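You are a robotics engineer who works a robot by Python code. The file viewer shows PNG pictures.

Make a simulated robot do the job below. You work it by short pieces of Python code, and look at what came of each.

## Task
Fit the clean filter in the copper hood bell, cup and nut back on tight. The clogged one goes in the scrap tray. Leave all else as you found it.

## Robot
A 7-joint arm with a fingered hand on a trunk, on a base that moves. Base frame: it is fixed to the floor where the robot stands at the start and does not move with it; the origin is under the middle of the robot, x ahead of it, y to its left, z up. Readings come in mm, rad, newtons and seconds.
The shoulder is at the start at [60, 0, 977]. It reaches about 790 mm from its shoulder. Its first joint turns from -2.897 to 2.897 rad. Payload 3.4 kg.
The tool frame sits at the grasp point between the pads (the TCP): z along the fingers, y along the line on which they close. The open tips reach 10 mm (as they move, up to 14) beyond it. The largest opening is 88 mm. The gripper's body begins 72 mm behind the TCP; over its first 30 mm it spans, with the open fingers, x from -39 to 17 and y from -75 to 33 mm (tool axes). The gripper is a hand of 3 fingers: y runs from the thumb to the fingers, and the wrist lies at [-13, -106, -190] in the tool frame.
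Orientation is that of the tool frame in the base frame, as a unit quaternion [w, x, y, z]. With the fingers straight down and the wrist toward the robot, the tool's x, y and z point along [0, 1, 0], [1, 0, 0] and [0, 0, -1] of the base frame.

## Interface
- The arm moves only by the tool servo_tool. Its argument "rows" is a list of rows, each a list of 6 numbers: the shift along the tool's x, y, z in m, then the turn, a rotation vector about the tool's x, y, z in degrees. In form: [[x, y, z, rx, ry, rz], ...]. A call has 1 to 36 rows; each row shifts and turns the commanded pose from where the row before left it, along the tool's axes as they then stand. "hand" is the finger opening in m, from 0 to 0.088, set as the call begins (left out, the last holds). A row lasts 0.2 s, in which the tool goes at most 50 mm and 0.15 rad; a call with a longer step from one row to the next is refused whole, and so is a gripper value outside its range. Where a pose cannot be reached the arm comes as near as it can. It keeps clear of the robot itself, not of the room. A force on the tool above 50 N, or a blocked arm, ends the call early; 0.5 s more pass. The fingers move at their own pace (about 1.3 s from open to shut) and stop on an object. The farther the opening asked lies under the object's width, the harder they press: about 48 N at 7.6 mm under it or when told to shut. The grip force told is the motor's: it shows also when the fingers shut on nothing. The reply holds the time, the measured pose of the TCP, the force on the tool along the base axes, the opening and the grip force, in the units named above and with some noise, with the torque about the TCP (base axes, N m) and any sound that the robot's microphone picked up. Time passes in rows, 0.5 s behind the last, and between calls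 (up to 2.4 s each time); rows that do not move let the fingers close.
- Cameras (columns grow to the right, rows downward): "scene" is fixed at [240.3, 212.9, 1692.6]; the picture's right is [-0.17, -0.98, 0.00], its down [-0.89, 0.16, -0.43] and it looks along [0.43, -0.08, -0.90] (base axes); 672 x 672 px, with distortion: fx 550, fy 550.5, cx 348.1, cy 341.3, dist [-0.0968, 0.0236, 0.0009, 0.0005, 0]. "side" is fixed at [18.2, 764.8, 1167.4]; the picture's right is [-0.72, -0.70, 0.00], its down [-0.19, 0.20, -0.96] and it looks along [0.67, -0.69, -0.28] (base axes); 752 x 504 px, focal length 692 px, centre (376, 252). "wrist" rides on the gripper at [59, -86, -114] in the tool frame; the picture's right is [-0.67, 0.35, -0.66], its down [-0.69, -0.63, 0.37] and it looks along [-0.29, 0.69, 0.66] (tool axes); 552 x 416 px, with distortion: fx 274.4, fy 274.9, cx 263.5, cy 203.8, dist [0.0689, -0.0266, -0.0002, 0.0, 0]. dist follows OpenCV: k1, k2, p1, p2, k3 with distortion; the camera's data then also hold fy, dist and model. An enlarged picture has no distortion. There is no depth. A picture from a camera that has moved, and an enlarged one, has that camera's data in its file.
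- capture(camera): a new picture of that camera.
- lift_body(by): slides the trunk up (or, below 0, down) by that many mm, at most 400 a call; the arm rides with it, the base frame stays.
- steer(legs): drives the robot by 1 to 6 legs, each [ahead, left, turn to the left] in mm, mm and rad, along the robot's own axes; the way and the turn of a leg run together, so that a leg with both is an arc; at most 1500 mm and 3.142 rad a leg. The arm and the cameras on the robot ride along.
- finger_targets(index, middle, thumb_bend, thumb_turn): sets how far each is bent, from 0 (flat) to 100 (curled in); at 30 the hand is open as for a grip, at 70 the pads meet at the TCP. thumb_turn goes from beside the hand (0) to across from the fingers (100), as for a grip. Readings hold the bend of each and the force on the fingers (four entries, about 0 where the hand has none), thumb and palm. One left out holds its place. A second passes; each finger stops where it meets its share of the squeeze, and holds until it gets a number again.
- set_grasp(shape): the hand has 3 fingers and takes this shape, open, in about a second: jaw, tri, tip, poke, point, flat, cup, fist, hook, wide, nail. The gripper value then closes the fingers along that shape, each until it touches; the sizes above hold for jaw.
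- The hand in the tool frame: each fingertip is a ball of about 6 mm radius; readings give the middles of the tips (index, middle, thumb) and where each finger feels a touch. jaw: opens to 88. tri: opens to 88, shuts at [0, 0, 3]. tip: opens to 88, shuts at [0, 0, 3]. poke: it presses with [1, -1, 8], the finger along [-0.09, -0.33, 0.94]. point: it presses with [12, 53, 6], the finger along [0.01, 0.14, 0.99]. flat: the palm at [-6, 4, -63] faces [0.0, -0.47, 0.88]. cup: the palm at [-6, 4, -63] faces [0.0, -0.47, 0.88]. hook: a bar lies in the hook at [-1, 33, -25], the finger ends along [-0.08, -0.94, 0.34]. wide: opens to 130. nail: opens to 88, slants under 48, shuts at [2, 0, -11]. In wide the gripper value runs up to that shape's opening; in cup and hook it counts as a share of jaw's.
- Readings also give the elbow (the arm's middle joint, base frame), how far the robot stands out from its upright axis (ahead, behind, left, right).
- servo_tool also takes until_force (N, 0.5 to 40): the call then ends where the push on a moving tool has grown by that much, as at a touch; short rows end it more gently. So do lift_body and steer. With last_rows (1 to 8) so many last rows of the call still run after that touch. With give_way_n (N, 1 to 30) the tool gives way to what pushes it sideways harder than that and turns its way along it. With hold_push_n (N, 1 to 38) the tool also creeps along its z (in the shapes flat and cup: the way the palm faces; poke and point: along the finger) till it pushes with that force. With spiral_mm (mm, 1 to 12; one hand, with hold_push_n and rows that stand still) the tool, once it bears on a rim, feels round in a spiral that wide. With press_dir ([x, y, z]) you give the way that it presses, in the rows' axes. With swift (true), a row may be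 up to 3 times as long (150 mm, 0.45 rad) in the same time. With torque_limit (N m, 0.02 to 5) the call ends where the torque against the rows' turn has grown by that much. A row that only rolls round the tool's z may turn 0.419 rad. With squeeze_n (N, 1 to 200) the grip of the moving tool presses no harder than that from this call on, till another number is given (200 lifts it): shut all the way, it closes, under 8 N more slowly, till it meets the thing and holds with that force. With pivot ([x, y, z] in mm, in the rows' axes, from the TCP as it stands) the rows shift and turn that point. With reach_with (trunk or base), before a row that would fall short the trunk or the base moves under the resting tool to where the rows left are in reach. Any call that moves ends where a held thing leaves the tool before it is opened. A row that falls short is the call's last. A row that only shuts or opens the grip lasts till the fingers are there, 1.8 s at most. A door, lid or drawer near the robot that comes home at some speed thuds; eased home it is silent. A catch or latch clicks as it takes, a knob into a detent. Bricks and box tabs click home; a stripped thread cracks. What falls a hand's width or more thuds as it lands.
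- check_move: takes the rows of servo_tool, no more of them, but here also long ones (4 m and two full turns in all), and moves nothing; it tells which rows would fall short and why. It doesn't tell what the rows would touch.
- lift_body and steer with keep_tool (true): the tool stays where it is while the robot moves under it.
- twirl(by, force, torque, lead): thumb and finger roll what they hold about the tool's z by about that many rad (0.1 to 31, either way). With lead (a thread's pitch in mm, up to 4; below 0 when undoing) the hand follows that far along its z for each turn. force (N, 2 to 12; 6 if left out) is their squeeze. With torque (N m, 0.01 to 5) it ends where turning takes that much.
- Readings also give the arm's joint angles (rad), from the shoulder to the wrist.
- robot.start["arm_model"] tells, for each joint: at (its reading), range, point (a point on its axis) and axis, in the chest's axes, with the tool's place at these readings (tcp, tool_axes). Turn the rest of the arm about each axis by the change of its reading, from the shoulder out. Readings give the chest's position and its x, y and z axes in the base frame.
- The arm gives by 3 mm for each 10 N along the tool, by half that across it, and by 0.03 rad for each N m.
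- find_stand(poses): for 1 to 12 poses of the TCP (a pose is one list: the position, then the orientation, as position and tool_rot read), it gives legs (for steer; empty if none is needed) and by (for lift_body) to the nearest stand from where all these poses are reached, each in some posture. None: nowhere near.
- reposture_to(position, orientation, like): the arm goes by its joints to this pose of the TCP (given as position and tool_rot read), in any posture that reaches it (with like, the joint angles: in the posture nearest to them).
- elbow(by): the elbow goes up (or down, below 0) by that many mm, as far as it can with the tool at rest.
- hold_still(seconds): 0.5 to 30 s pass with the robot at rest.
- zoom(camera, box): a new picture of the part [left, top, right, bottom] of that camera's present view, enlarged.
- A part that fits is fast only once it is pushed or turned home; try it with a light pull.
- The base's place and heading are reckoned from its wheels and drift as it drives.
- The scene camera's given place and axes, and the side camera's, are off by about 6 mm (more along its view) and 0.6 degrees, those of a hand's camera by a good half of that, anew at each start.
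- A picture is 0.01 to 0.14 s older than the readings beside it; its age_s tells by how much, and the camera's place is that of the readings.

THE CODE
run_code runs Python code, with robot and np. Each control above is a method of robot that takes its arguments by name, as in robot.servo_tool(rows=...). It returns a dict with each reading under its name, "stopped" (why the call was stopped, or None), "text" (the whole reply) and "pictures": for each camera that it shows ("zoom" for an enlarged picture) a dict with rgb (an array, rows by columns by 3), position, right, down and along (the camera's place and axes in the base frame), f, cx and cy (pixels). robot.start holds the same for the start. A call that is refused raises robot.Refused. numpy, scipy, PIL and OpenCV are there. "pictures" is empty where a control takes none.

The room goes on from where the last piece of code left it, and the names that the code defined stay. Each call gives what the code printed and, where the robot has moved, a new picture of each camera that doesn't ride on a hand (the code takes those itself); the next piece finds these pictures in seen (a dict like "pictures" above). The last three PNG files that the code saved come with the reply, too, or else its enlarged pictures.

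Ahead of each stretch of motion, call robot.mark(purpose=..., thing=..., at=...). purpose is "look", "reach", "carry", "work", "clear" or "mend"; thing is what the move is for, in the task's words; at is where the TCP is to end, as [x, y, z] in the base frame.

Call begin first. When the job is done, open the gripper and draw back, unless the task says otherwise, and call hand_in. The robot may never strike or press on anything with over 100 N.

Request:
begin()

```text
The code runs in /workdir/runs/start0.
t: 0.0
position: [408.6, -163.3, 972.1]
tool_rot: [0.0, 0.706, 0.708, 0.001]
wrist_force: [-0.2, 0.6, 0.2]
wrist_torque: [0.0, -0.01, 0.06]
gripper_width: 87.4
grasp_force: 0.0
shape: jaw
bend: [30.0, 30.0, 30.0, 97.0]
finger forces: [0.0, 0.0, 0.0, 0.0, 0.0, 0.0]
fingertips: [[4.9, 49.1, 1.8], [-9.2, 50.1, 3.0], [0.2, -50.0, 0.8]]
joint angles: [0.138, -0.155, -0.449, 2.073, 0.44, 0.707, -0.864]
elbow: [49.3, -13.0, 1237.6]
trunk travel left (down, up): [-450.0, 140.0]
robot x, y, heading: [-0.9, 0.4, 0.005]
stands out: [473.0, 245.0, 238.0, 237.0]
chest position: [-0.9, -0.3, 976.6]
chest axes: [[1.0, 0.0, 0.0006], [0.0, 1.0, -0.0003], [-0.0006, 0.0003, 1.0]]
at 0 s; pictures: scene, side
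```

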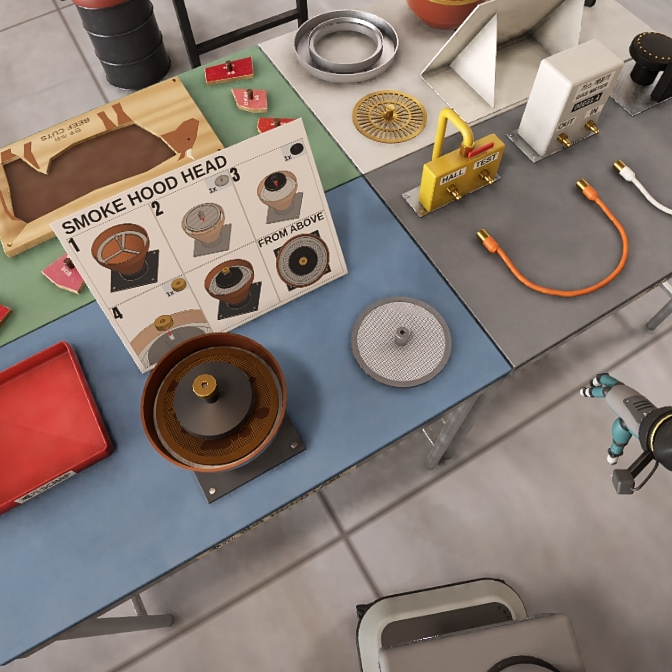

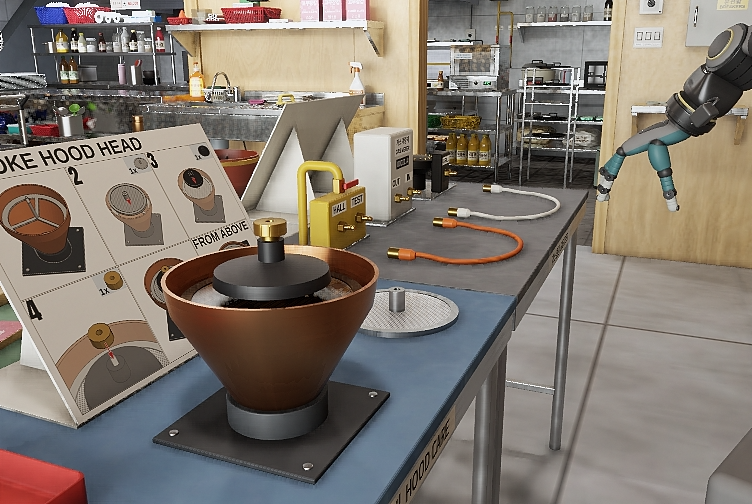

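```python
import numpy as np, cv2
from PIL import Image
def save(p,n): Image.fromarray(np.asarray(p['rgb']).astype(np.uint8)).save(n)
print(robot.start.keys())
print(robot.start['arm_model'])
for k,v in robot.start['pictures'].items():
    print(k,{a:b for a,b in v.items() if a!='rgb'})
z=robot.zoom(camera='scene',box=[40,100,360,380]); save(z['pictures']['zoom'],'a.png')
z=robot.zoom(camera='scene',box=[125,320,315,510]); save(z['pictures']['zoom'],'b.png'); zb=z['pictures']['zoom']
print({a:b for a,b in zb.items() if a!='rgb'})
z=robot.zoom(camera='side',box=[150,200,400,370]); save(z['pictures']['zoom'],'c.png'); zc=z['pictures']['zoom']
print({a:b for a,b in zc.items() if a!='rgb'}, zc['rgb'].shape)
```

```text
dict_keys(['stopped', 'text', 't', 'position', 'tool_rot', 'wrist_force', 'wrist_torque', 'gripper_width', 'grasp_force', 'shape', 'bend', 'finger forces', 'fingertips', 'joint angles', 'elbow', 'trunk travel left (down, up)', 'robot x, y, heading', 'stands out', 'chest position', 'chest axes', 'pictures', 'arm_model'])
{'at': [0.13718, -0.15499, -0.44925, 2.07275, 0.43947, 0.70703, -0.86429], 'range': [[-2.86234, 2.86234], [-1.46608, 2.05949], [-2.56563, 2.56563], [0.03491, 2.56563], [-2.86234, 2.86234], [-2.00713, 2.00713], [-3.00197, 3.00197]], 'point': [[60.5, -0.3, -153.2], [60.6, -0.3, 0.3], [48.7, 1.3, 77.5], [49.1, -13.8, 262.3], [137.0, -71.4, 259.1], [304.7, -175.7, 184.3], [346.8, -175.7, 128.4]], 'axis': [[-0.0006, 0.0003, -1.0], [0.1367, 0.9906, 0.0002], [-0.1524, 0.0208, 0.9881], [0.5483, 0.8336, 0.067], [0.7942, -0.4939, -0.3541], [0.6077, 0.6492, 0.4575], [0.6013, 0.0002, -0.799]], 'slides': [False, False, False, False, False, False, False], 'tcp': [410.5, -162.9, -5.6], 'tool_axes': [[-0.0001, 1.0, 0.0003], [1.0, 0.0001, -0.0007], [-0.0007, 0.0003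, -1.0]]}
scene {'position': array([ 240.3,  212.9, 1692.6]), 'right': array([-0.1727, -0.985 ,  0.    ]), 'down': array([-0.8869,  0.1555, -0.435 ]), 'along': array([ 0.4285, -0.0751, -0.9004]), 'f': 550.0, 'cx': 348.1, 'cy': 341.3, 'fy': 550.5, 'dist': array([-0.0968,  0.0236,  0.0009,  0.0005,  0.    ]), 'model': 'radial', 'age_s': 0.089}
wrist {'position': array([ 323.8, -104. , 1082.9]), 'right': array([ 0.3497, -0.669 ,  0.6558]), 'down': array([-0.6289, -0.6864, -0.365 ]), 'along': array([ 0.6944, -0.2848, -0.6608]), 'f': 274.4, 'cx': 263.5, 'cy': 203.8, 'fy': 274.9, 'dist': array([ 0.0689, -0.0266, -0.0002,  0.    ,  0.    ]), 'model': 'radial', 'age_s': 0.02}
side {'position': array([  18.2,  764.8, 1167.4]), 'right': array([-0.7181, -0.6959,  0.    ]), 'down': array([-0.1934,  0.1996, -0.9606]), 'along': array([ 0.6685, -0.6898, -0.278 ]), 'f': 692.4, 'cx': 376.0, 'cy': 252.0, 'age_s': 0.077}
{'position': array([ 240.3,  212.9, 1692.6]), 'right': array([-0.1727, -0.985 ,  0.    ]), 'down': array([-0.8869,  0.1555, -0.435 ]), 'along': array([ 0.4285, -0.0751, -0.9004]), 'f': 1889.7, 'cx': 785.8, 'cy': 76.7, 'age_s': 0.089}
{'position': array([  18.2,  764.8, 1167.4]), 'right': array([-0.7181, -0.6959,  0.    ]), 'down': array([-0.1934,  0.1996, -0.9606]), 'along': array([ 0.6685, -0.6898, -0.278 ]), 'f': 2052.7, 'cx': 675.4, 'cy': 154.2, 'age_s': 0.077} (504, 752, 3)
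at 0 s; pictures: a.png, b.png, c.png
```

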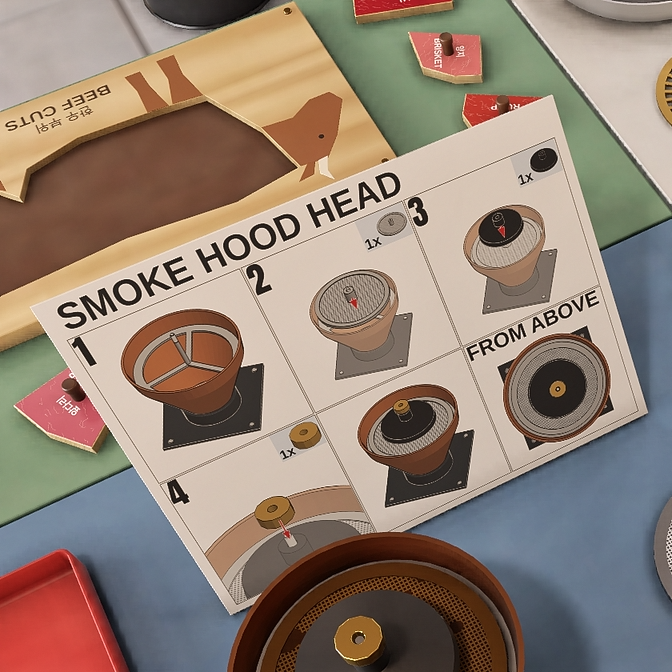

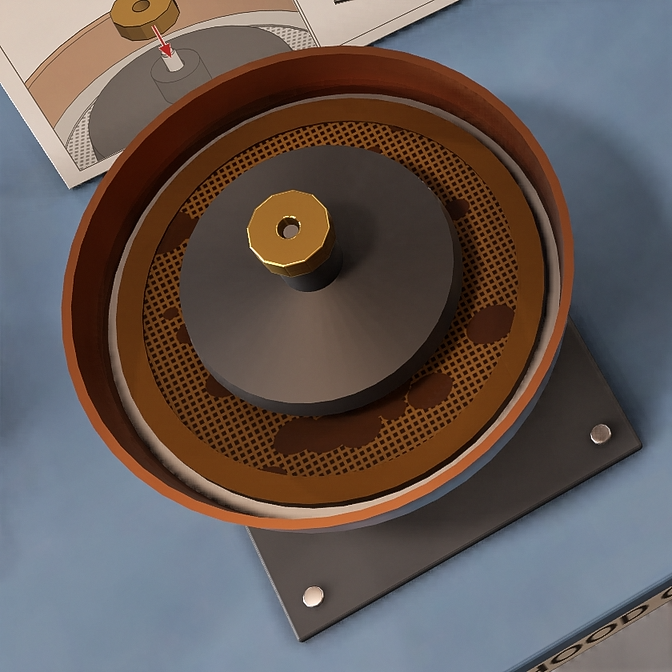

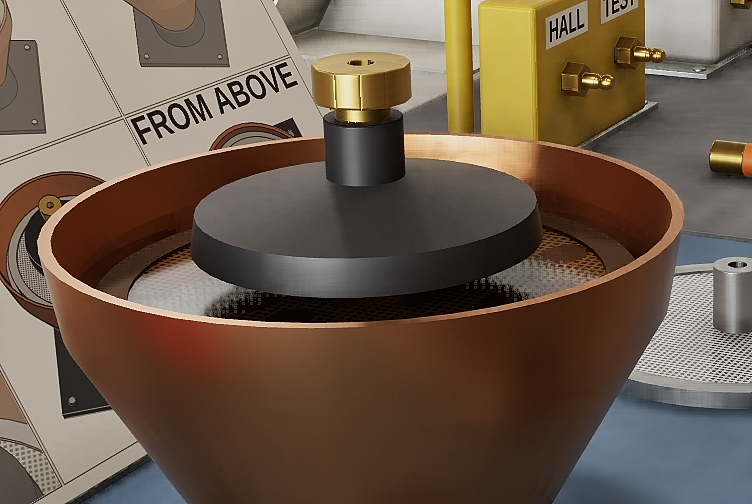

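```python
Z={}
def zm(cam,box,name):
    z=robot.zoom(camera=cam,box=box)['pictures']['zoom']; save(z,name+'.png'); Z[name]=z; return z
zm('scene',[80,200,240,360],'a')
zm('scene',[340,280,460,400],'b')
zm('side',[345,265,475,352],'c')
```

```text
at 0 s; pictures: a.png, b.png, c.png
```

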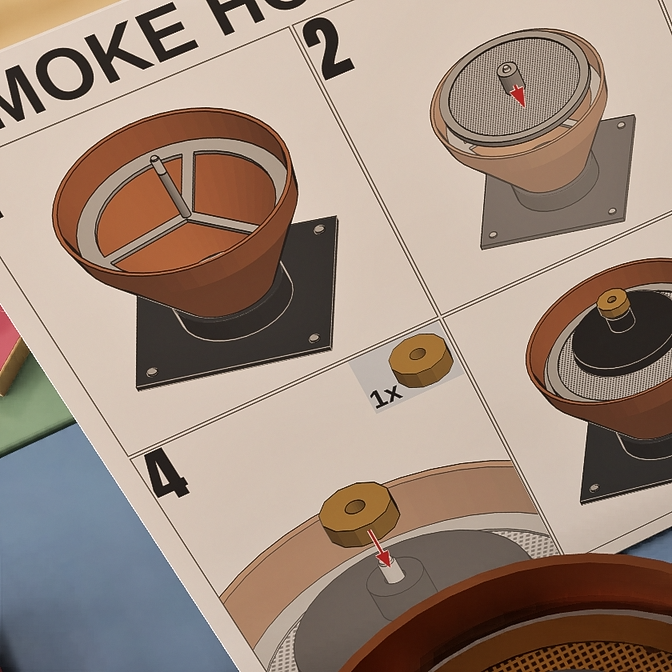

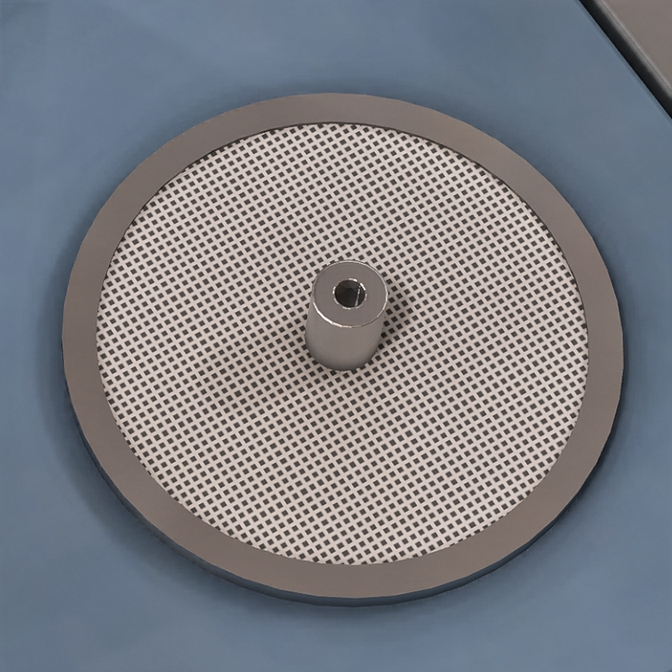

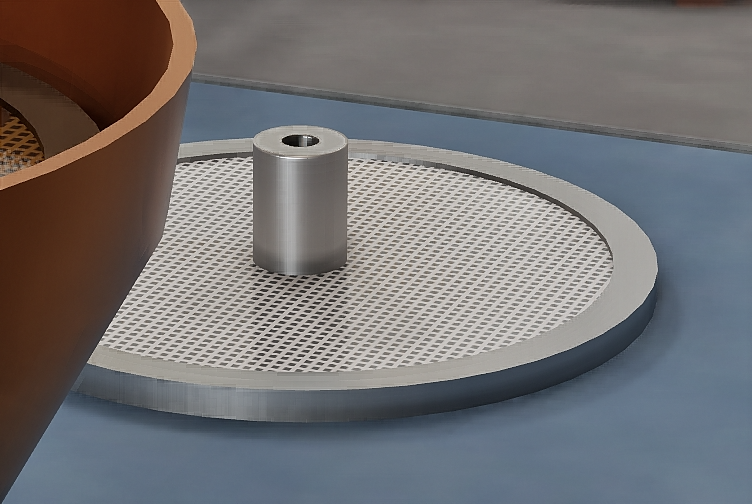

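```python
zm('side',[0,130,260,430],'d')
zm('side',[215,205,335,310],'e')
zm('scene',[0,320,200,520],'f')
```

```text
at 0 s; pictures: d.png, e.png, f.png
```

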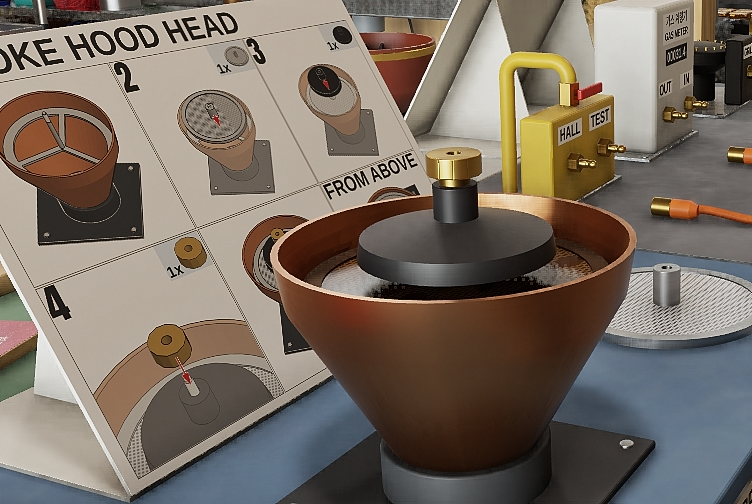

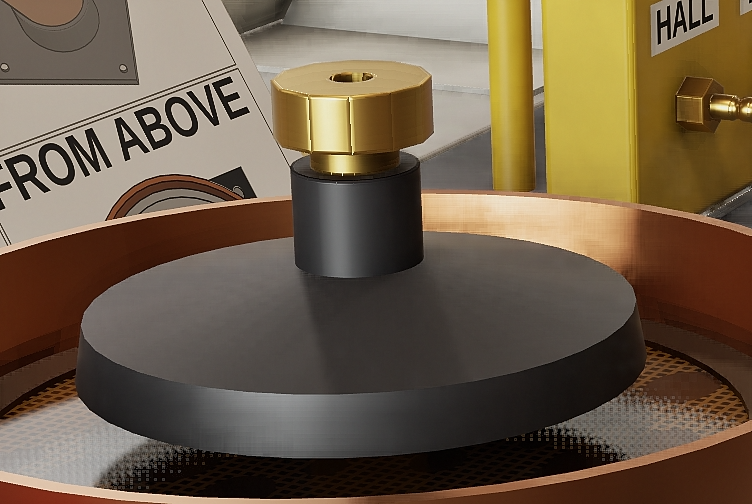

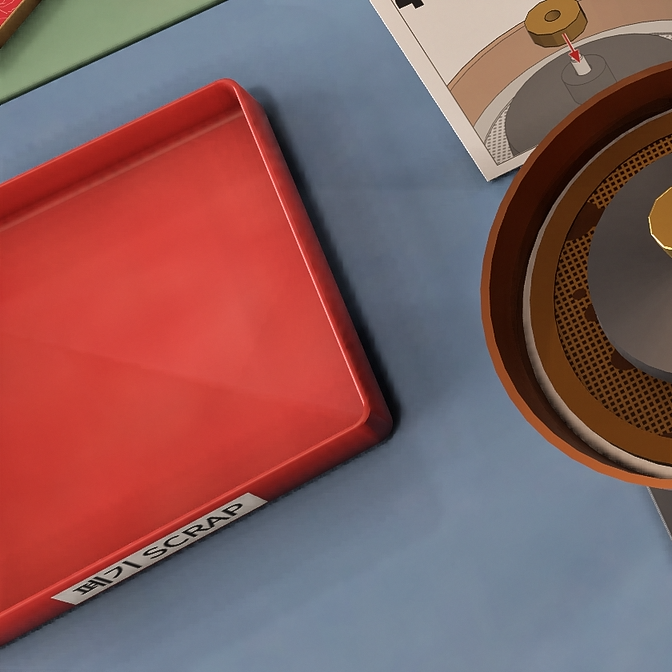

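```python
def ray(p,u,v):
    if 'dist' in p and p['dist'] is not None:
        K=np.array([[p['f'],0,p['cx']],[0,p.get('fy',p['f']),p['cy']],[0,0,1]])
        x,y=cv2.undistortPoints(np.array([[[u,v]]],float),K,np.array(p['dist'],float))[0,0]
    else:
        x,y=(u-p['cx'])/p['f'],(v-p['cy'])/p['f']
    d=np.array(p['along'])+x*np.array(p['right'])+y*np.array(p['down'])
    return np.array(p['position'],float),d/np.linalg.norm(d)
def tri(*rs):
    A=np.zeros((3,3));b=np.zeros(3)
    for o,d in rs:
        M=np.eye(3)-np.outer(d,d);A+=M;b+=M@o
    X=np.linalg.solve(A,b)
    return X.round(1),[round(float(np.linalg.norm(np.cross(X-o,d))),2) for o,d in rs]
def onz(p,u,v,z):
    o,d=ray(p,u,v); return (o+d*(z-o[2])/d[2]).round(1)
def proj(p,X):
    X=np.array(X,float)-p['position']; x,y,z=X@p['right'],X@p['down'],X@p['along']
    if 'dist' in p:
        K=np.array([[p['f'],0,p['cx']],[0,p.get('fy',p['f']),p['cy']],[0,0,1]])
        return cv2.projectPoints(np.array([[x,y,z]]),np.zeros(3),np.zeros(3),K,np.array(p['dist'],float))[0][0,0].round(1)
    return np.array([p['cx']+p['f']*x/z,p['cy']+p['f']*y/z]).round(1)
S=robot.start['pictures']['scene'];D=robot.start['pictures']['side']
print('nut top',tri(ray(zb,288.5,228),ray(Z['e'],352,77)))
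print('hub top',tri(ray(Z['b'],349,293),ray(Z['c'],300,140)))
print('screw1',tri(ray(zb,313,596),ray(D,308,466)))
print('screw2',tri(ray(zb,600,433),ray(D,373,394)))
print('plate corner',tri(ray(zb,301,639),ray(D,315,479)))
print('table corner',tri(ray(S,512,367),ray(D,517,295)))
print('cable',tri(ray(S,479,231),ray(D,389,253)))
print('cable',tri(ray(S,580,181),ray(D,433,222)))
print('cable',tri(ray(S,617,163),ray(D,449,212)))
print('card tr',tri(ray(S,301,118),ray(D,198,123)))
print('card bl',tri(ray(S,141,372),ray(D,78,427)))
save(robot.start['pictures']['wrist'],'w.png')
```

```text
nut top (array([ 541.7,  362.6, 1006.7]), [7.35, 7.35])
hub top (array([658.9,  48.1, 830.2]), [8.32, 8.32])
screw1 (array([445.3, 404.7, 799.8]), [6.69, 6.69])
screw2 (array([499.2, 263.5, 799.9]), [7.11, 7.11])
plate corner (array([427.3, 411.8, 798.1]), [6.8, 6.8])
table corner (array([ 572.8, -138.4,  795.6]), [6.88, 6.88])
cable (array([ 870.8, -160.9,  799. ]), [7.72, 7.72])
cable (array([ 971.4, -419. ,  796.6]), [11.55, 11.55])
cable (array([1009.5, -524.6,  796.5]), [11.27, 11.27])
card tr (array([ 964.5,  172.1, 1056.8]), [9.3, 9.3])
card bl (array([676.4, 518.9, 793.9]), [5.63, 5.63])
at 0 s; pictures: w.png
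```

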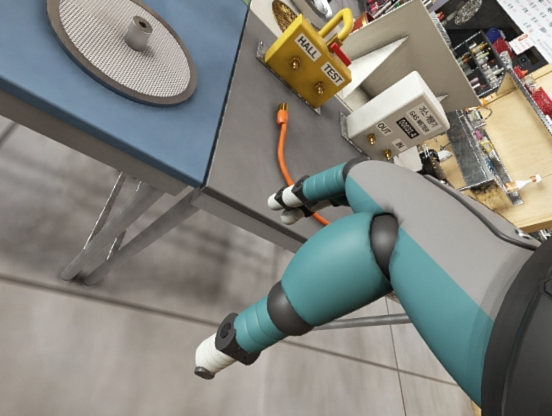

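```python
from scipy.spatial.transform import Rotation as Rot
def Rq(q): return Rot.from_quat([q[1],q[2],q[3],q[0]]).as_matrix()
st=robot.start
R0=Rq(st['tool_rot']);P0=np.array(st['position'])
tips=[P0+R0@np.array(t) for t in st['fingertips']]
g=zm('scene',[565,365,665,495],'g'); h=zm('side',[580,130,710,225],'h'); i_=zm('wrist',[150,150,400,400],'i')
for n in 'ghi':
    im=np.array(Z[n]['rgb']).astype(np.uint8).copy()
    for t in tips:
        u=proj(Z[n],t); print(n,t.round(1),u); cv2.circle(im,(int(u[0]),int(u[1])),3,(255,0,0),-1)
    Image.fromarray(im).save(n+'.png')
```

```text
g [ 457.7 -158.3  970.4] [134.1 106.4]
g [ 458.7 -172.4  969.2] [178.6  96.5]
g [ 358.6 -163.2  971.2] [285.1 445. ]
h [ 457.7 -158.3  970.4] [167.1 349. ]
h [ 458.7 -172.4  969.2] [187.3 345.5]
h [ 358.6 -163.2  971.2] [547.5 397.8]
i [ 457.7 -158.3  970.4] [280.8  76.3]
i [ 458.7 -172.4  969.2] [302.5 100.3]
i [ 358.6 -163.2  971.2] [169.4 334.4]
at 0 s; pictures: g.png, h.png, i.png
```

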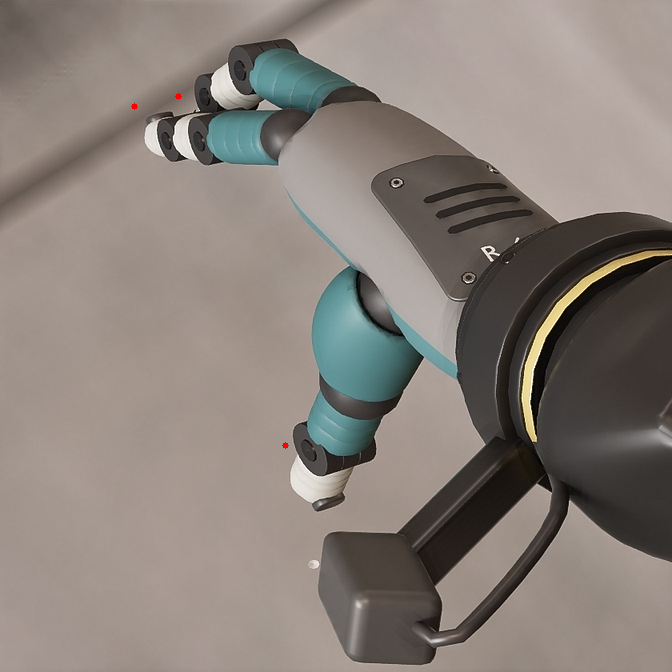

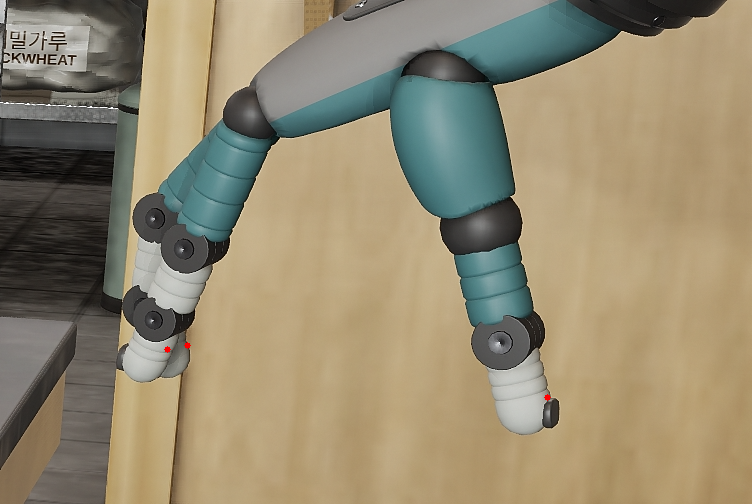

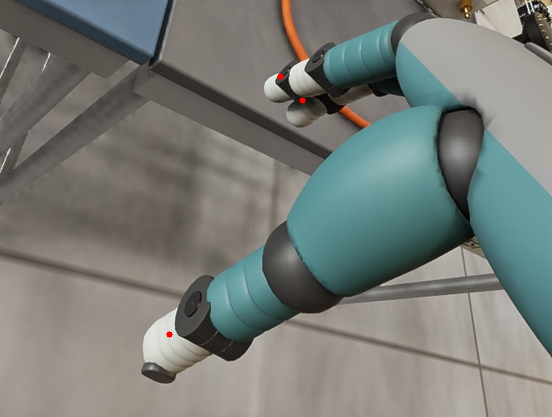

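```python
zm('wrist',[40,0,240,200],'j'); zm('wrist',[230,0,450,170],'k'); zm('scene',[400,80,660,300],'l')
```

```text
at 0 s; pictures: j.png, k.png, l.png
```

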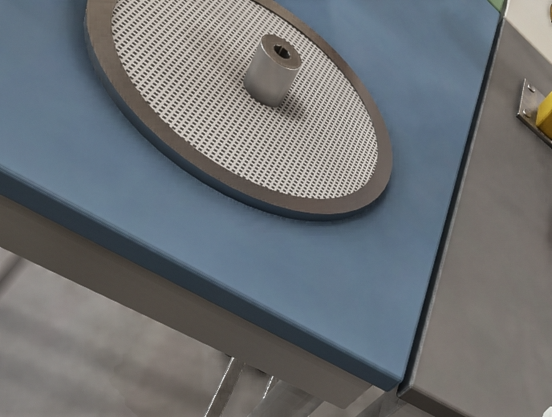

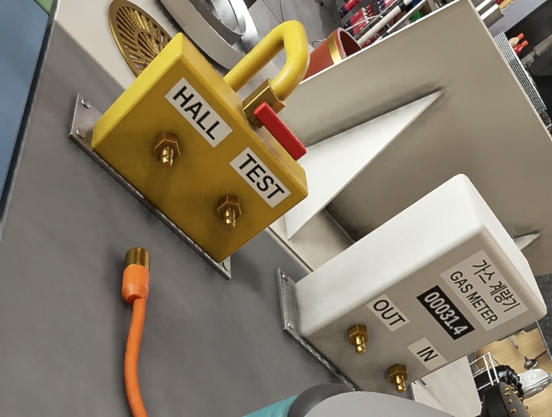

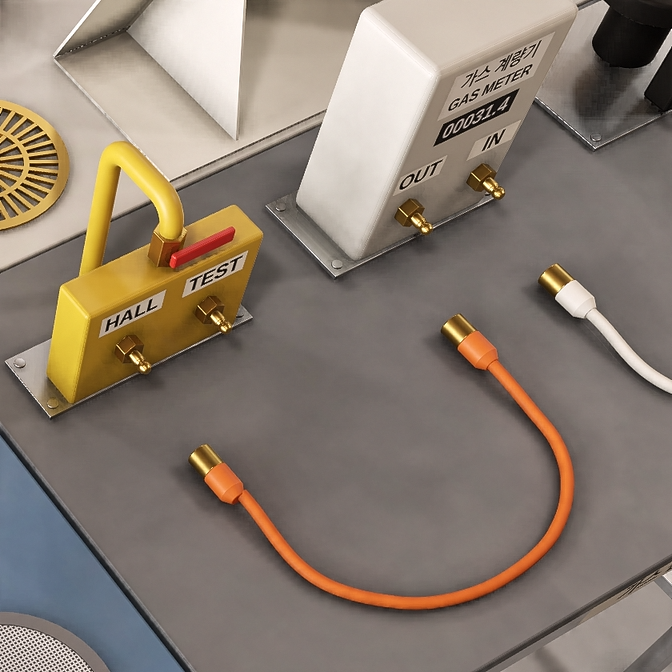

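```python
zm('side',[290,150,530,310],'m'); zm('side',[140,370,400,490],'n'); zm('scene',[440,300,552,412],'o')
```

```text
at 0 s; pictures: m.png, n.png, o.png
```

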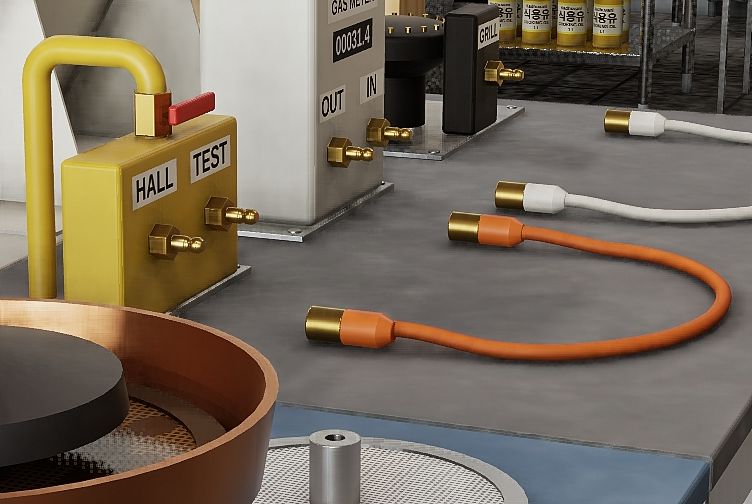

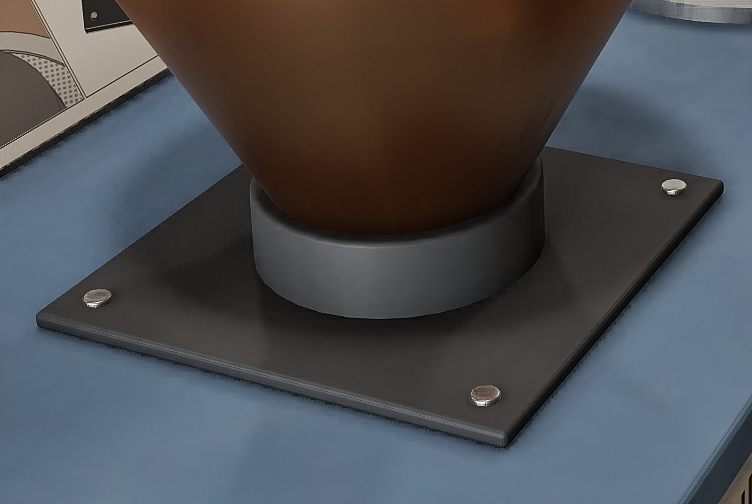

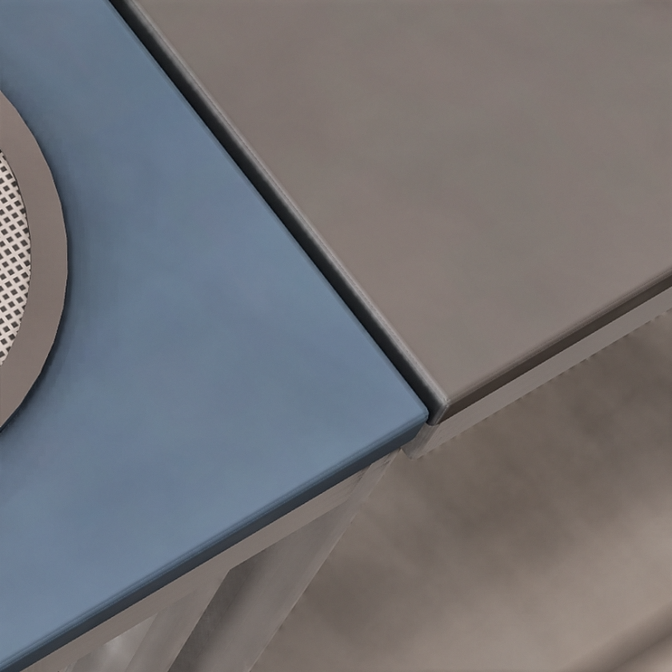

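```python
from scipy.optimize import least_squares
def nrm(p,u,v):
    if 'dist' in p and p['dist'] is not None:
        K=np.array([[p['f'],0,p['cx']],[0,p.get('fy',p['f']),p['cy']],[0,0,1]])
        return cv2.undistortPoints(np.array([[[u,v]]],float),K,np.array(p['dist'],float))[0,0]
    return np.array([(u-p['cx'])/p['f'],(v-p['cy'])/p['f']])
def cpose(p):
    M=np.array([p['right'],p['down'],p['along']]).T
    U,_,Vt=np.linalg.svd(M); return np.array(p['position'],float),U@Vt
OBS=[]; KNOWN={}
def ob(cam,p,name,u,v,s=1.5): OBS.append((cam,cpose(p),name,nrm(p,u,v),s/p['f']))
ob('scene',zb,'nut',288.5,228);ob('side',Z['e'],'nut',352,77)
# earlier zooms
ob('scene',Z['b'],'hub',349,293);ob('side',Z['c'],'hub',300,140);ob('wrist',Z['j'],'hub',282,51.5,1)
ob('scene',zb,'s1',313,595);ob('side',Z['n'],'s1',485,393.5)
ob('scene',zb,'s2',600,432.5);ob('side',Z['n'],'s2',674,184.5)
ob('scene',Z['o'],'tc',427,412,3);ob('side',Z['m'],'tc',709,460,3);ob('wrist',Z['j'],'tc',402,377,2)
ob('scene',Z['l'],'hall',145,369,2);ob('side',Z['m'],'hall',197,244,2);ob('wrist',Z['k'],'hall',166,161,2)
ob('scene',Z['l'],'test',226,328,2);ob('side',Z['m'],'test',251,216,2);ob('wrist',Z['k'],'test',229,220,2)
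ob('scene',Z['l'],'out',426,229,2);ob('side',Z['m'],'out',367,154,2);ob('wrist',Z['k'],'out',361,348,2)
ob('scene',Z['l'],'in',499,192,2);ob('side',Z['m'],'in',406,135,2)
ob('scene',Z['l'],'ms',337,264);ob('side',Z['m'],'ms',295,232);ob('wrist',Z['k'],'ms',287,326,2)
ob('scene',Z['l'],'ys',20,362);ob('wrist',Z['k'],'ys',86,103,1.5)
ob('scene',Z['l'],'gs',595,138);ob('side',Z['m'],'gs',433,152,3)
for n,t in zip(['ti','tm','tt'],tips): KNOWN[n]=(t,1.5)
ob('scene',Z['g'],'ti',160,139,4);ob('scene',Z['g'],'tt',315,480,4)
ob('side',Z['h'],'ti',145,360,3);ob('side',Z['h'],'tt',521,410,3);ob('side',Z['h'],'tm',169,357,4)
ob('wrist',Z['i'],'ti',277,88,3);ob('wrist',Z['i'],'tm',300,113,3);ob('wrist',Z['i'],'tt',164,352,4)
CAMS=['scene','side','wrist']
PRI={'scene':(np.radians(.45),[4,4,7]),'side':(np.radians(.45),[4,4,7]),'wrist':(np.radians(.28),[2.2,2.2,4])}
SAMEZ=[('s1','s2',.5),('ms','ys',.5),('ms','gs',.7),('hall','test',.5),('out','in',.5)]
EXTRA=[]
def corr(cp,c):
    o,R=cp; return o+R@c[3:],R@Rot.from_rotvec(c[:3]).as_matrix()
def solve(verbose=True):
    global CC,PT
    names=sorted({o[2] for o in OBS})
    x0=[np.zeros(18)]
    for n in names:
        if n in KNOWN: x0.append(KNOWN[n][0]); continue
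        rs=[]
        for cam,cp,nn,xy,s in OBS:
            if nn==n:
                d=cp[1]@np.array([*xy,1]); rs.append((cp[0],d/np.linalg.norm(d)))
        x0.append(tri(*rs)[0] if len(rs)>1 else rs[0][0]+rs[0][1]*300)
    x0=np.concatenate(x0)
    def un(x): return {c:x[6*i:6*i+6] for i,c in enumerate(CAMS)},{n:x[18+3*i:21+3*i] for i,n in enumerate(names)}
    def f(x):
        C,P=un(x);r=[]
        for cam,cp,n,xy,s in OBS:
            o,R=corr(cp,C[cam]);q=R.T@(P[n]-o); r+=list((q[:2]/q[2]-xy)/s)
        for c in CAMS: r+=list(C[c][:3]/PRI[c][0])+list(C[c][3:]/np.array(PRI[c][1]))
        for n,(t,s) in KNOWN.items():
            if n in P: r+=list((P[n]-t)/s)
        for a,b,s in SAMEZ: r.append((P[a][2]-P[b][2])/s)
        for e in EXTRA: r+=list(np.atleast_1d(e(P)))
        return np.array(r)
    s=least_squares(f,x0,x_scale='jac',loss='soft_l1',f_scale=2);CC,PT=un(s.x)
    cov=np.linalg.pinv(s.jac.T@s.jac);sd=np.sqrt(np.diag(cov))
    if verbose:
        for c in CAMS: print(c,np.degrees(CC[c][:3]).round(2),CC[c][3:].round(1))
        for i,n in enumerate(names): print(n,PT[n].round(1),sd[18+3*i:21+3*i].round(1),[(o[0][:2],s.fun[2*j:2*j+2].round(1).tolist()) for j,o in enumerate(OBS) if o[2]==n])
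solve()
def cray(cam,p,u,v):
    o,R=corr(cpose(p),CC[cam]);d=R@np.array([*nrm(p,u,v),1]);return o,d/np.linalg.norm(d)
def conz(cam,p,u,v,z):
    o,d=cray(cam,p,u,v);return (o+d*(z-o[2])/d[2]).round(1)
def cproj(cam,p,X):
    o,R=corr(cpose(p),CC[cam]);q=R.T@(np.array(X,float)-o)
    if 'dist' in p:
        K=np.array([[p['f'],0,p['cx']],[0,p.get('fy',p['f']),p['cy']],[0,0,1]])
        return cv2.projectPoints(q[None],np.zeros(3),np.zeros(3),K,np.array(p['dist'],float))[0][0,0]
    return np.array([p['cx']+p['f']*q[0]/q[2],p['cy']+p['f']*q[1]/q[2]])
```

```text
scene [ 0.03 -0.44 -0.18] [-1.5 -7.1 -0.9]
side [0.21 0.18 0.14] [3.2 0.  1.8]
wrist [0.14 0.21 0.06] [ 0.5 -3.8 -1.7]
gs [1156.4 -620.1  803.7] [6.9 6.  3.4] [('sc', [-0.0, -0.1]), ('si', [0.1, 0.1])]
hall [ 920.6 -115.6  855.2] [3.9 2.5 2.7] [('sc', [-0.3, -0.3]), ('si', [0.5, 0.2]), ('wr', [0.2, -0.3])]
hub [658.4  51.6 837.5] [1.9 1.8 1.9] [('sc', [0.6, -0.3]), ('si', [-0.1, 0.2]), ('wr', [-0.5, -0.2])]
in [1056.2 -465.5  854.5] [5.8 4.9 3.3] [('sc', [0.1, 0.3]), ('si', [-0.2, -0.4])]
ms [1046.  -333.1  803.7] [5.3 3.8 3.3] [('sc', [0.0, 0.6]), ('si', [-0.3, 0.1]), ('wr', [1.6, -0.2])]
nut [ 542.3  363.2 1012.2] [2.1 2.7 1.9] [('sc', [-0.6, -0.5]), ('si', [0.4, 0.2])]
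out [1027.  -388.9  854.5] [5.5 4.2 3.3] [('sc', [-0.1, -0.2]), ('si', [0.1, 0.1]), ('wr', [-0.3, 0.3])]
s1 [446.  406.2 806.5] [2.2 3.  2.2] [('sc', [0.1, 0.4]), ('si', [-0.2, -0.4])]
s2 [499.7 265.5 806.7] [2.  2.4 2.1] [('sc', [0.5, 0.2]), ('si', [-0.4, 0.3])]
tc [ 571.4 -131.4  801.2] [1.9 1.7 2.3] [('sc', [-0.1, 0.1]), ('si', [-0.4, -0.4]), ('wr', [-0.0, 0.4])]
test [ 949.7 -190.5  855.3] [4.1 2.8 2.7] [('sc', [-0.5, 0.1]), ('si', [-0.1, -0.1]), ('wr', [0.2, 0.6])]
ti [ 457.3 -158.1  970.2] [1.  1.1 1. ] [('sc', [0.3, -0.0]), ('si', [-0.2, -0.0]), ('wr', [-0.1, -0.1])]
tm [ 458.  -172.9  969. ] [1.2 1.2 1.1] [('si', [-0.4, -0.3]), ('wr', [-0.2, 0.0])]
tt [ 358.5 -163.4  970.5] [1.  1.1 1.1] [('sc', [-0.6, -0.0]), ('si', [0.9, -0.1]), ('wr', [0.5, -0.8])]
ys [986.7 -33.1 803.7] [4.7 2.6 3.3] [('sc', [-0.1, 0.0]), ('wr', [0.0, 0.1])]
at 0 s; pictures: none, as the robot has not moved
```

```python
def onaxis(cam,p,u,v,c):
    # point of ray closest to the vertical axis through c: radius, z
    o,d=cray(cam,p,u,v); t=((np.array(c[:2])-o[:2])@d[:2])/(d[:2]@d[:2]); X=o+t*d
    return round(float(np.linalg.norm(X[:2]-c[:2])),1),round(float(X[2]),1)
def front(cam,p,u,v,c,r):
    o,d=cray(cam,p,u,v); a=d[:2]@d[:2]; b=2*d[:2]@(o[:2]-c[:2]); cc=(o[:2]-c[:2])@(o[:2]-c[:2])-r*r
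    t=(-b-np.sqrt(b*b-4*a*cc))/(2*a); return (o+t*d).round(1)
N=PT['nut'];H=PT['hub']
e=Z['e']
for nm,uv in dict(nutL=(271,82),nutR=(432,76),nutLb=(274,138),nutRb=(434,133),neckL=(310,165),neckR=(400,163),hubL=(290,168),hubR=(421,163),hubLb=(295,264),hubRb=(424,259),cupL=(81,322),cupR=(636,298),cupLb=(76,385),cupRb=(646,360)).items(): print(nm,onaxis('side',e,*uv,N))
print('nut bottom front',front('side',e,353,155,N,15),'nut top front',front('side',e,352,96,N,15))
print('bell rim',onaxis('side',zc,38,245,N),onaxis('side',zc,684,207,N))
c=Z['c']
for nm,uv in dict(L=(252,141),R=(348,139),Lb=(253,260),Rb=(347,259),rimR=(658,262),rimRb=(656,295)).items(): print(nm,onaxis('side',c,*uv,H))
print('filter',[np.linalg.norm((conz('scene',Z['b'],*uv,808)-H)[:2]).round(1) for uv in [(62,335),(623,350),(340,93),(340,597)]])
f=Z['f']
for uv in [(232,79),(370,412),(0,185),(0,612)]: print('tray',conz('scene',f,*uv,830), conz('scene',f,*uv,840))
print('tray bottom corner',conz('scene',f,394,432,801))
for uv in [(141,372),(347,272)]: print('card foot',conz('scene',S,*uv,801))
print('card top',tri(cray('scene',S,301,118),cray('side',D,198,123)))
for uv in [(0,665),(512,367),(363,176),(0,345)]: print('table',conz('scene',S,*uv,801))
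zm('side',[0,420,130,504],'p')
```

```text
nutL (16.2, 1011.9)
nutR (15.8, 1011.9)
nutLb (16.2, 1000.3)
nutRb (15.8, 1000.0)
neckL (9.3, 994.3)
neckR (8.7, 994.0)
hubL (13.3, 993.9)
hubR (13.0, 993.8)
hubLb (13.3, 973.7)
hubRb (12.8, 973.5)
cupL (56.3, 964.9)
cupR (55.9, 964.4)
cupLb (58.2, 951.7)
cupRb (57.7, 950.9)
nut bottom front [530.7 372.7 999.9] nut top front [ 530.5  372.5 1011.9]
bell rim (105.3, 960.7) (105.0, 962.9)
L (12.1, 837.2)
R (12.1, 838.0)
Lb (11.7, 805.2)
Rb (12.2, 805.8)
rimR (90.6, 809.0)
rimRb (90.4, 800.1)
filter [np.float64(90.3), np.float64(90.2), np.float64(89.8), np.float64(90.8)]
tray [747.6 651.3 830. ] [741.8 646.2 840. ]
tray [539.9 569.3 830. ] [536.5 565.2 840. ]
tray [702.9 773.2 830. ] [697.7 766.7 840. ]
tray [468.9 746.2 830. ] [466.3 740.  840. ]
tray bottom corner [536.6 568.3 801. ]
card foot [677.3 521.6 801. ]
card foot [821.2 123.3 801. ]
card top (array([ 958.8,  175. , 1065.4]), [1.13, 1.13])
table [235.7 745.9 801. ]
table [ 575.1 -133.1  801. ]
table [1056.2   49.2  801. ]
table [778.3 793.1 801. ]
at 0 s; pictures: p.png
```

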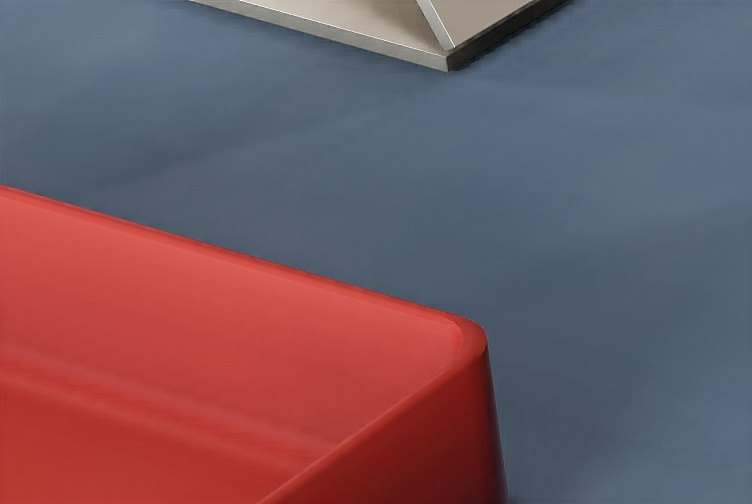

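```python
print('tray corner',tri(cray('scene',Z['f'],368,410),cray('side',Z['p'],472,325)))
AM=robot.start['arm_model']
q0=np.array(AM['at']);pts=np.array(AM['point']);axs=np.array(AM['axis']);rng=np.array(AM['range'])
def fk(q):
    R=np.eye(3);t=np.zeros(3);J=[]
    for i in range(7):
        J.append(R@pts[i]+t)
        Ri=Rot.from_rotvec(axs[i]/np.linalg.norm(axs[i])*(q[i]-q0[i])).as_matrix()
        t=t+R@(pts[i]-Ri@pts[i]);R=R@Ri
    return R@np.array(AM['tcp'])+t,R@np.array(AM['tool_axes']).T,J
def Rdown(yaw):
    c,s=np.cos(yaw),np.sin(yaw); return np.array([[-s,c,0],[c,s,0],[0,0,-1]],float).T
def qof(R):
    x,y,z,w=Rot.from_matrix(R).as_quat(); return [float(w),float(x),float(y),float(z)]
def ik(P,R,base,h,qs):
    Rb=Rot.from_euler('z',base[2]).as_matrix();Pc=Rb.T@(np.array(P,float)-[base[0],base[1],h]);Rc=Rb.T@R
    def f(q):
        p,r,_=fk(q);return np.r_[p-Pc,300*Rot.from_matrix(r@Rc.T).as_rotvec(),1*(q-qs)]
    s=least_squares(f,np.clip(qs,rng[:,0]+.01,rng[:,1]-.01),bounds=(rng[:,0],rng[:,1]))
    return s.x.round(2),round(float(np.linalg.norm(s.fun[:6])),1)
d=np.array([235.7-575.1,745.9+133.1]);tv=d/np.linalg.norm(d);nv=np.array([tv[1],-tv[0]]);TH=np.arctan2(nv[1],nv[0]);print(tv,nv,TH)
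def tn(t,n): return t*tv+n*nv
def totn(p): return np.array([p[:2]@tv,p[:2]@nv]).round(1)
print(totn(N),totn(H),totn(np.array([535,563])),totn(np.array([740,645])),totn(np.array([575.1,-133.1])))
T={'nut':([*N[:2],1004],TH),'nut hi':([*N[:2],1080],TH),'filter':([*H[:2],825],TH-.3),'tray':([*tn(440,808),830],TH+.45),'trayhi':([*tn(440,808),900],TH+.45),'cup':([*tn(370,600),835],TH+.3),'nutd':([*tn(320,530),810],TH+.3)}
for base in [(*tn(170,180),TH),(*tn(200,180),TH)]:
  print(base)
  for h in [1030,1077]:
    for k,(p,y) in T.items(): print(h,k,np.round(p),ik(p,Rdown(y),base,h,q0))
print(robot.find_stand(poses=[[*map(float,p),*qof(Rdown(y))] for p,y in T.values()])['text'])
zm('scene',[180,362,230,412],'q')
```

```text
tray corner (array([540.2, 569.3, 833.6]), [0.48, 0.48])
[-0.36020199  0.93287434] [0.93287434 0.36020199] 0.36848440911175645
[143.4 636.7] [-189.   632.7] [332.5 701.9] [335.2 922.7] [-331.3  488.6]
(np.float64(106.68304205882056), np.float64(223.4249953274609), np.float64(0.36848440911175645))
1030 nut [ 542.  363. 1004.] (array([ 0.05, -0.15, -0.08,  2.15,  0.14,  0.5 , -0.23]), 0.0)
1030 nut hi [ 542.  363. 1080.] (array([ 0.08, -0.2 , -0.05,  1.96,  0.1 ,  0.75, -0.18]), 0.0)
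1030 filter [658.  52. 825.] (array([ 0.78,  0.72, -0.12,  1.62,  1.08,  0.45, -1.46]), 0.0)
1030 tray [595. 702. 830.] (array([-0.58,  1.01, -0.29,  1.1 ,  0.51,  0.44, -0.34]), 0.0)
1030 trayhi [595. 702. 900.] (array([-0.59,  0.89, -0.32,  1.07,  0.43,  0.58, -0.26]), 0.0)
1030 cup [426. 561. 835.] (array([-0.74,  0.31, -0.21,  2.27,  0.98, -0.11, -0.75]), 0.0)
1030 nutd [379. 489. 810.] (array([-0.39,  0.21,  0.11,  2.57,  0.52, -0.29, -0.35]), 9.6)
1077 nut [ 542.  363. 1004.] (array([-0.01, -0.07, -0.14,  2.23,  0.21,  0.34, -0.31]), 0.0)
1077 nut hi [ 542.  363. 1080.] (array([ 0.07, -0.18, -0.06,  2.08,  0.12,  0.6 , -0.21]), 0.0)
1077 filter [658.  52. 825.] (array([ 0.89,  0.83,  0.02,  1.6 ,  1.14,  0.35, -1.6 ]), 0.0)
1077 tray [595. 702. 830.] (array([-0.56,  1.11, -0.26,  1.08,  0.56,  0.36, -0.39]), 0.0)
1077 trayhi [595. 702. 900.] (array([-0.59,  0.97, -0.3 ,  1.1 ,  0.48,  0.48, -0.32]), 0.0)
1077 cup [426. 561. 835.] (array([-0.46,  0.47,  0.09,  2.26,  0.68, -0.28, -0.49]), 0.0)
1077 nutd [379. 489. 810.] (array([-0.26,  0.43,  0.23,  2.57,  0.37, -0.52, -0.24]), 0.0)
(np.float64(95.87698234808151), np.float64(251.41122539740678), np.float64(0.36848440911175645))
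1030 nut [ 542.  363. 1004.] (array([ 0.04, -0.13, -0.18,  2.13,  0.23,  0.52, -0.39]), 0.0)
1030 nut hi [ 542.  363. 1080.] (array([ 0.08, -0.18, -0.14,  1.94,  0.16,  0.76, -0.3 ]), 0.0)
1030 filter [658.  52. 825.] (array([ 0.81,  0.79, -0.13,  1.48,  1.01,  0.52, -1.4 ]), 0.0)
1030 tray [595. 702. 830.] (array([-0.51,  0.95, -0.24,  1.19,  0.54,  0.4 , -0.45]), 0.0)
1030 trayhi [595. 702. 900.] (array([-0.53,  0.83, -0.28,  1.17,  0.45,  0.54, -0.36]), 0.0)
1030 cup [426. 561. 835.] (array([-0.47,  0.26, -0.02,  2.33,  0.75, -0.13, -0.62]), 0.0)
1030 nutd [379. 489. 810.] (array([-0.23,  0.21,  0.15,  2.57,  0.29, -0.25, -0.24]), 20.6)
1077 nut [ 542.  363. 1004.] (array([-0.01, -0.05, -0.24,  2.21,  0.36,  0.37, -0.53]), 0.0)
1077 nut hi [ 542.  363. 1080.] (array([ 0.06, -0.16, -0.16,  2.06,  0.19,  0.61, -0.35]), 0.0)
1077 filter [658.  52. 825.] (array([ 0.9 ,  0.9 , -0.02,  1.46,  1.05,  0.42, -1.51]), 0.0)
1077 tray [595. 702. 830.] (array([-0.48,  1.05, -0.2 ,  1.17,  0.59,  0.32, -0.51]), 0.0)
1077 trayhi [595. 702. 900.] (array([-0.52,  0.91, -0.25,  1.19,  0.51,  0.44, -0.42]), 0.0)
1077 cup [426. 561. 835.] (array([-0.28,  0.44,  0.17,  2.31,  0.51, -0.29, -0.43]), 0.0)
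1077 nutd [379. 489. 810.] (array([-0.15,  0.44,  0.22,  2.57,  0.22, -0.5 , -0.21]), 10.9)
legs: [[225.0, 150.0, 0.0], [0.0, 0.0, 0.262]]
by: 0.0
at 0 s; pictures: scene, side, q.png
```

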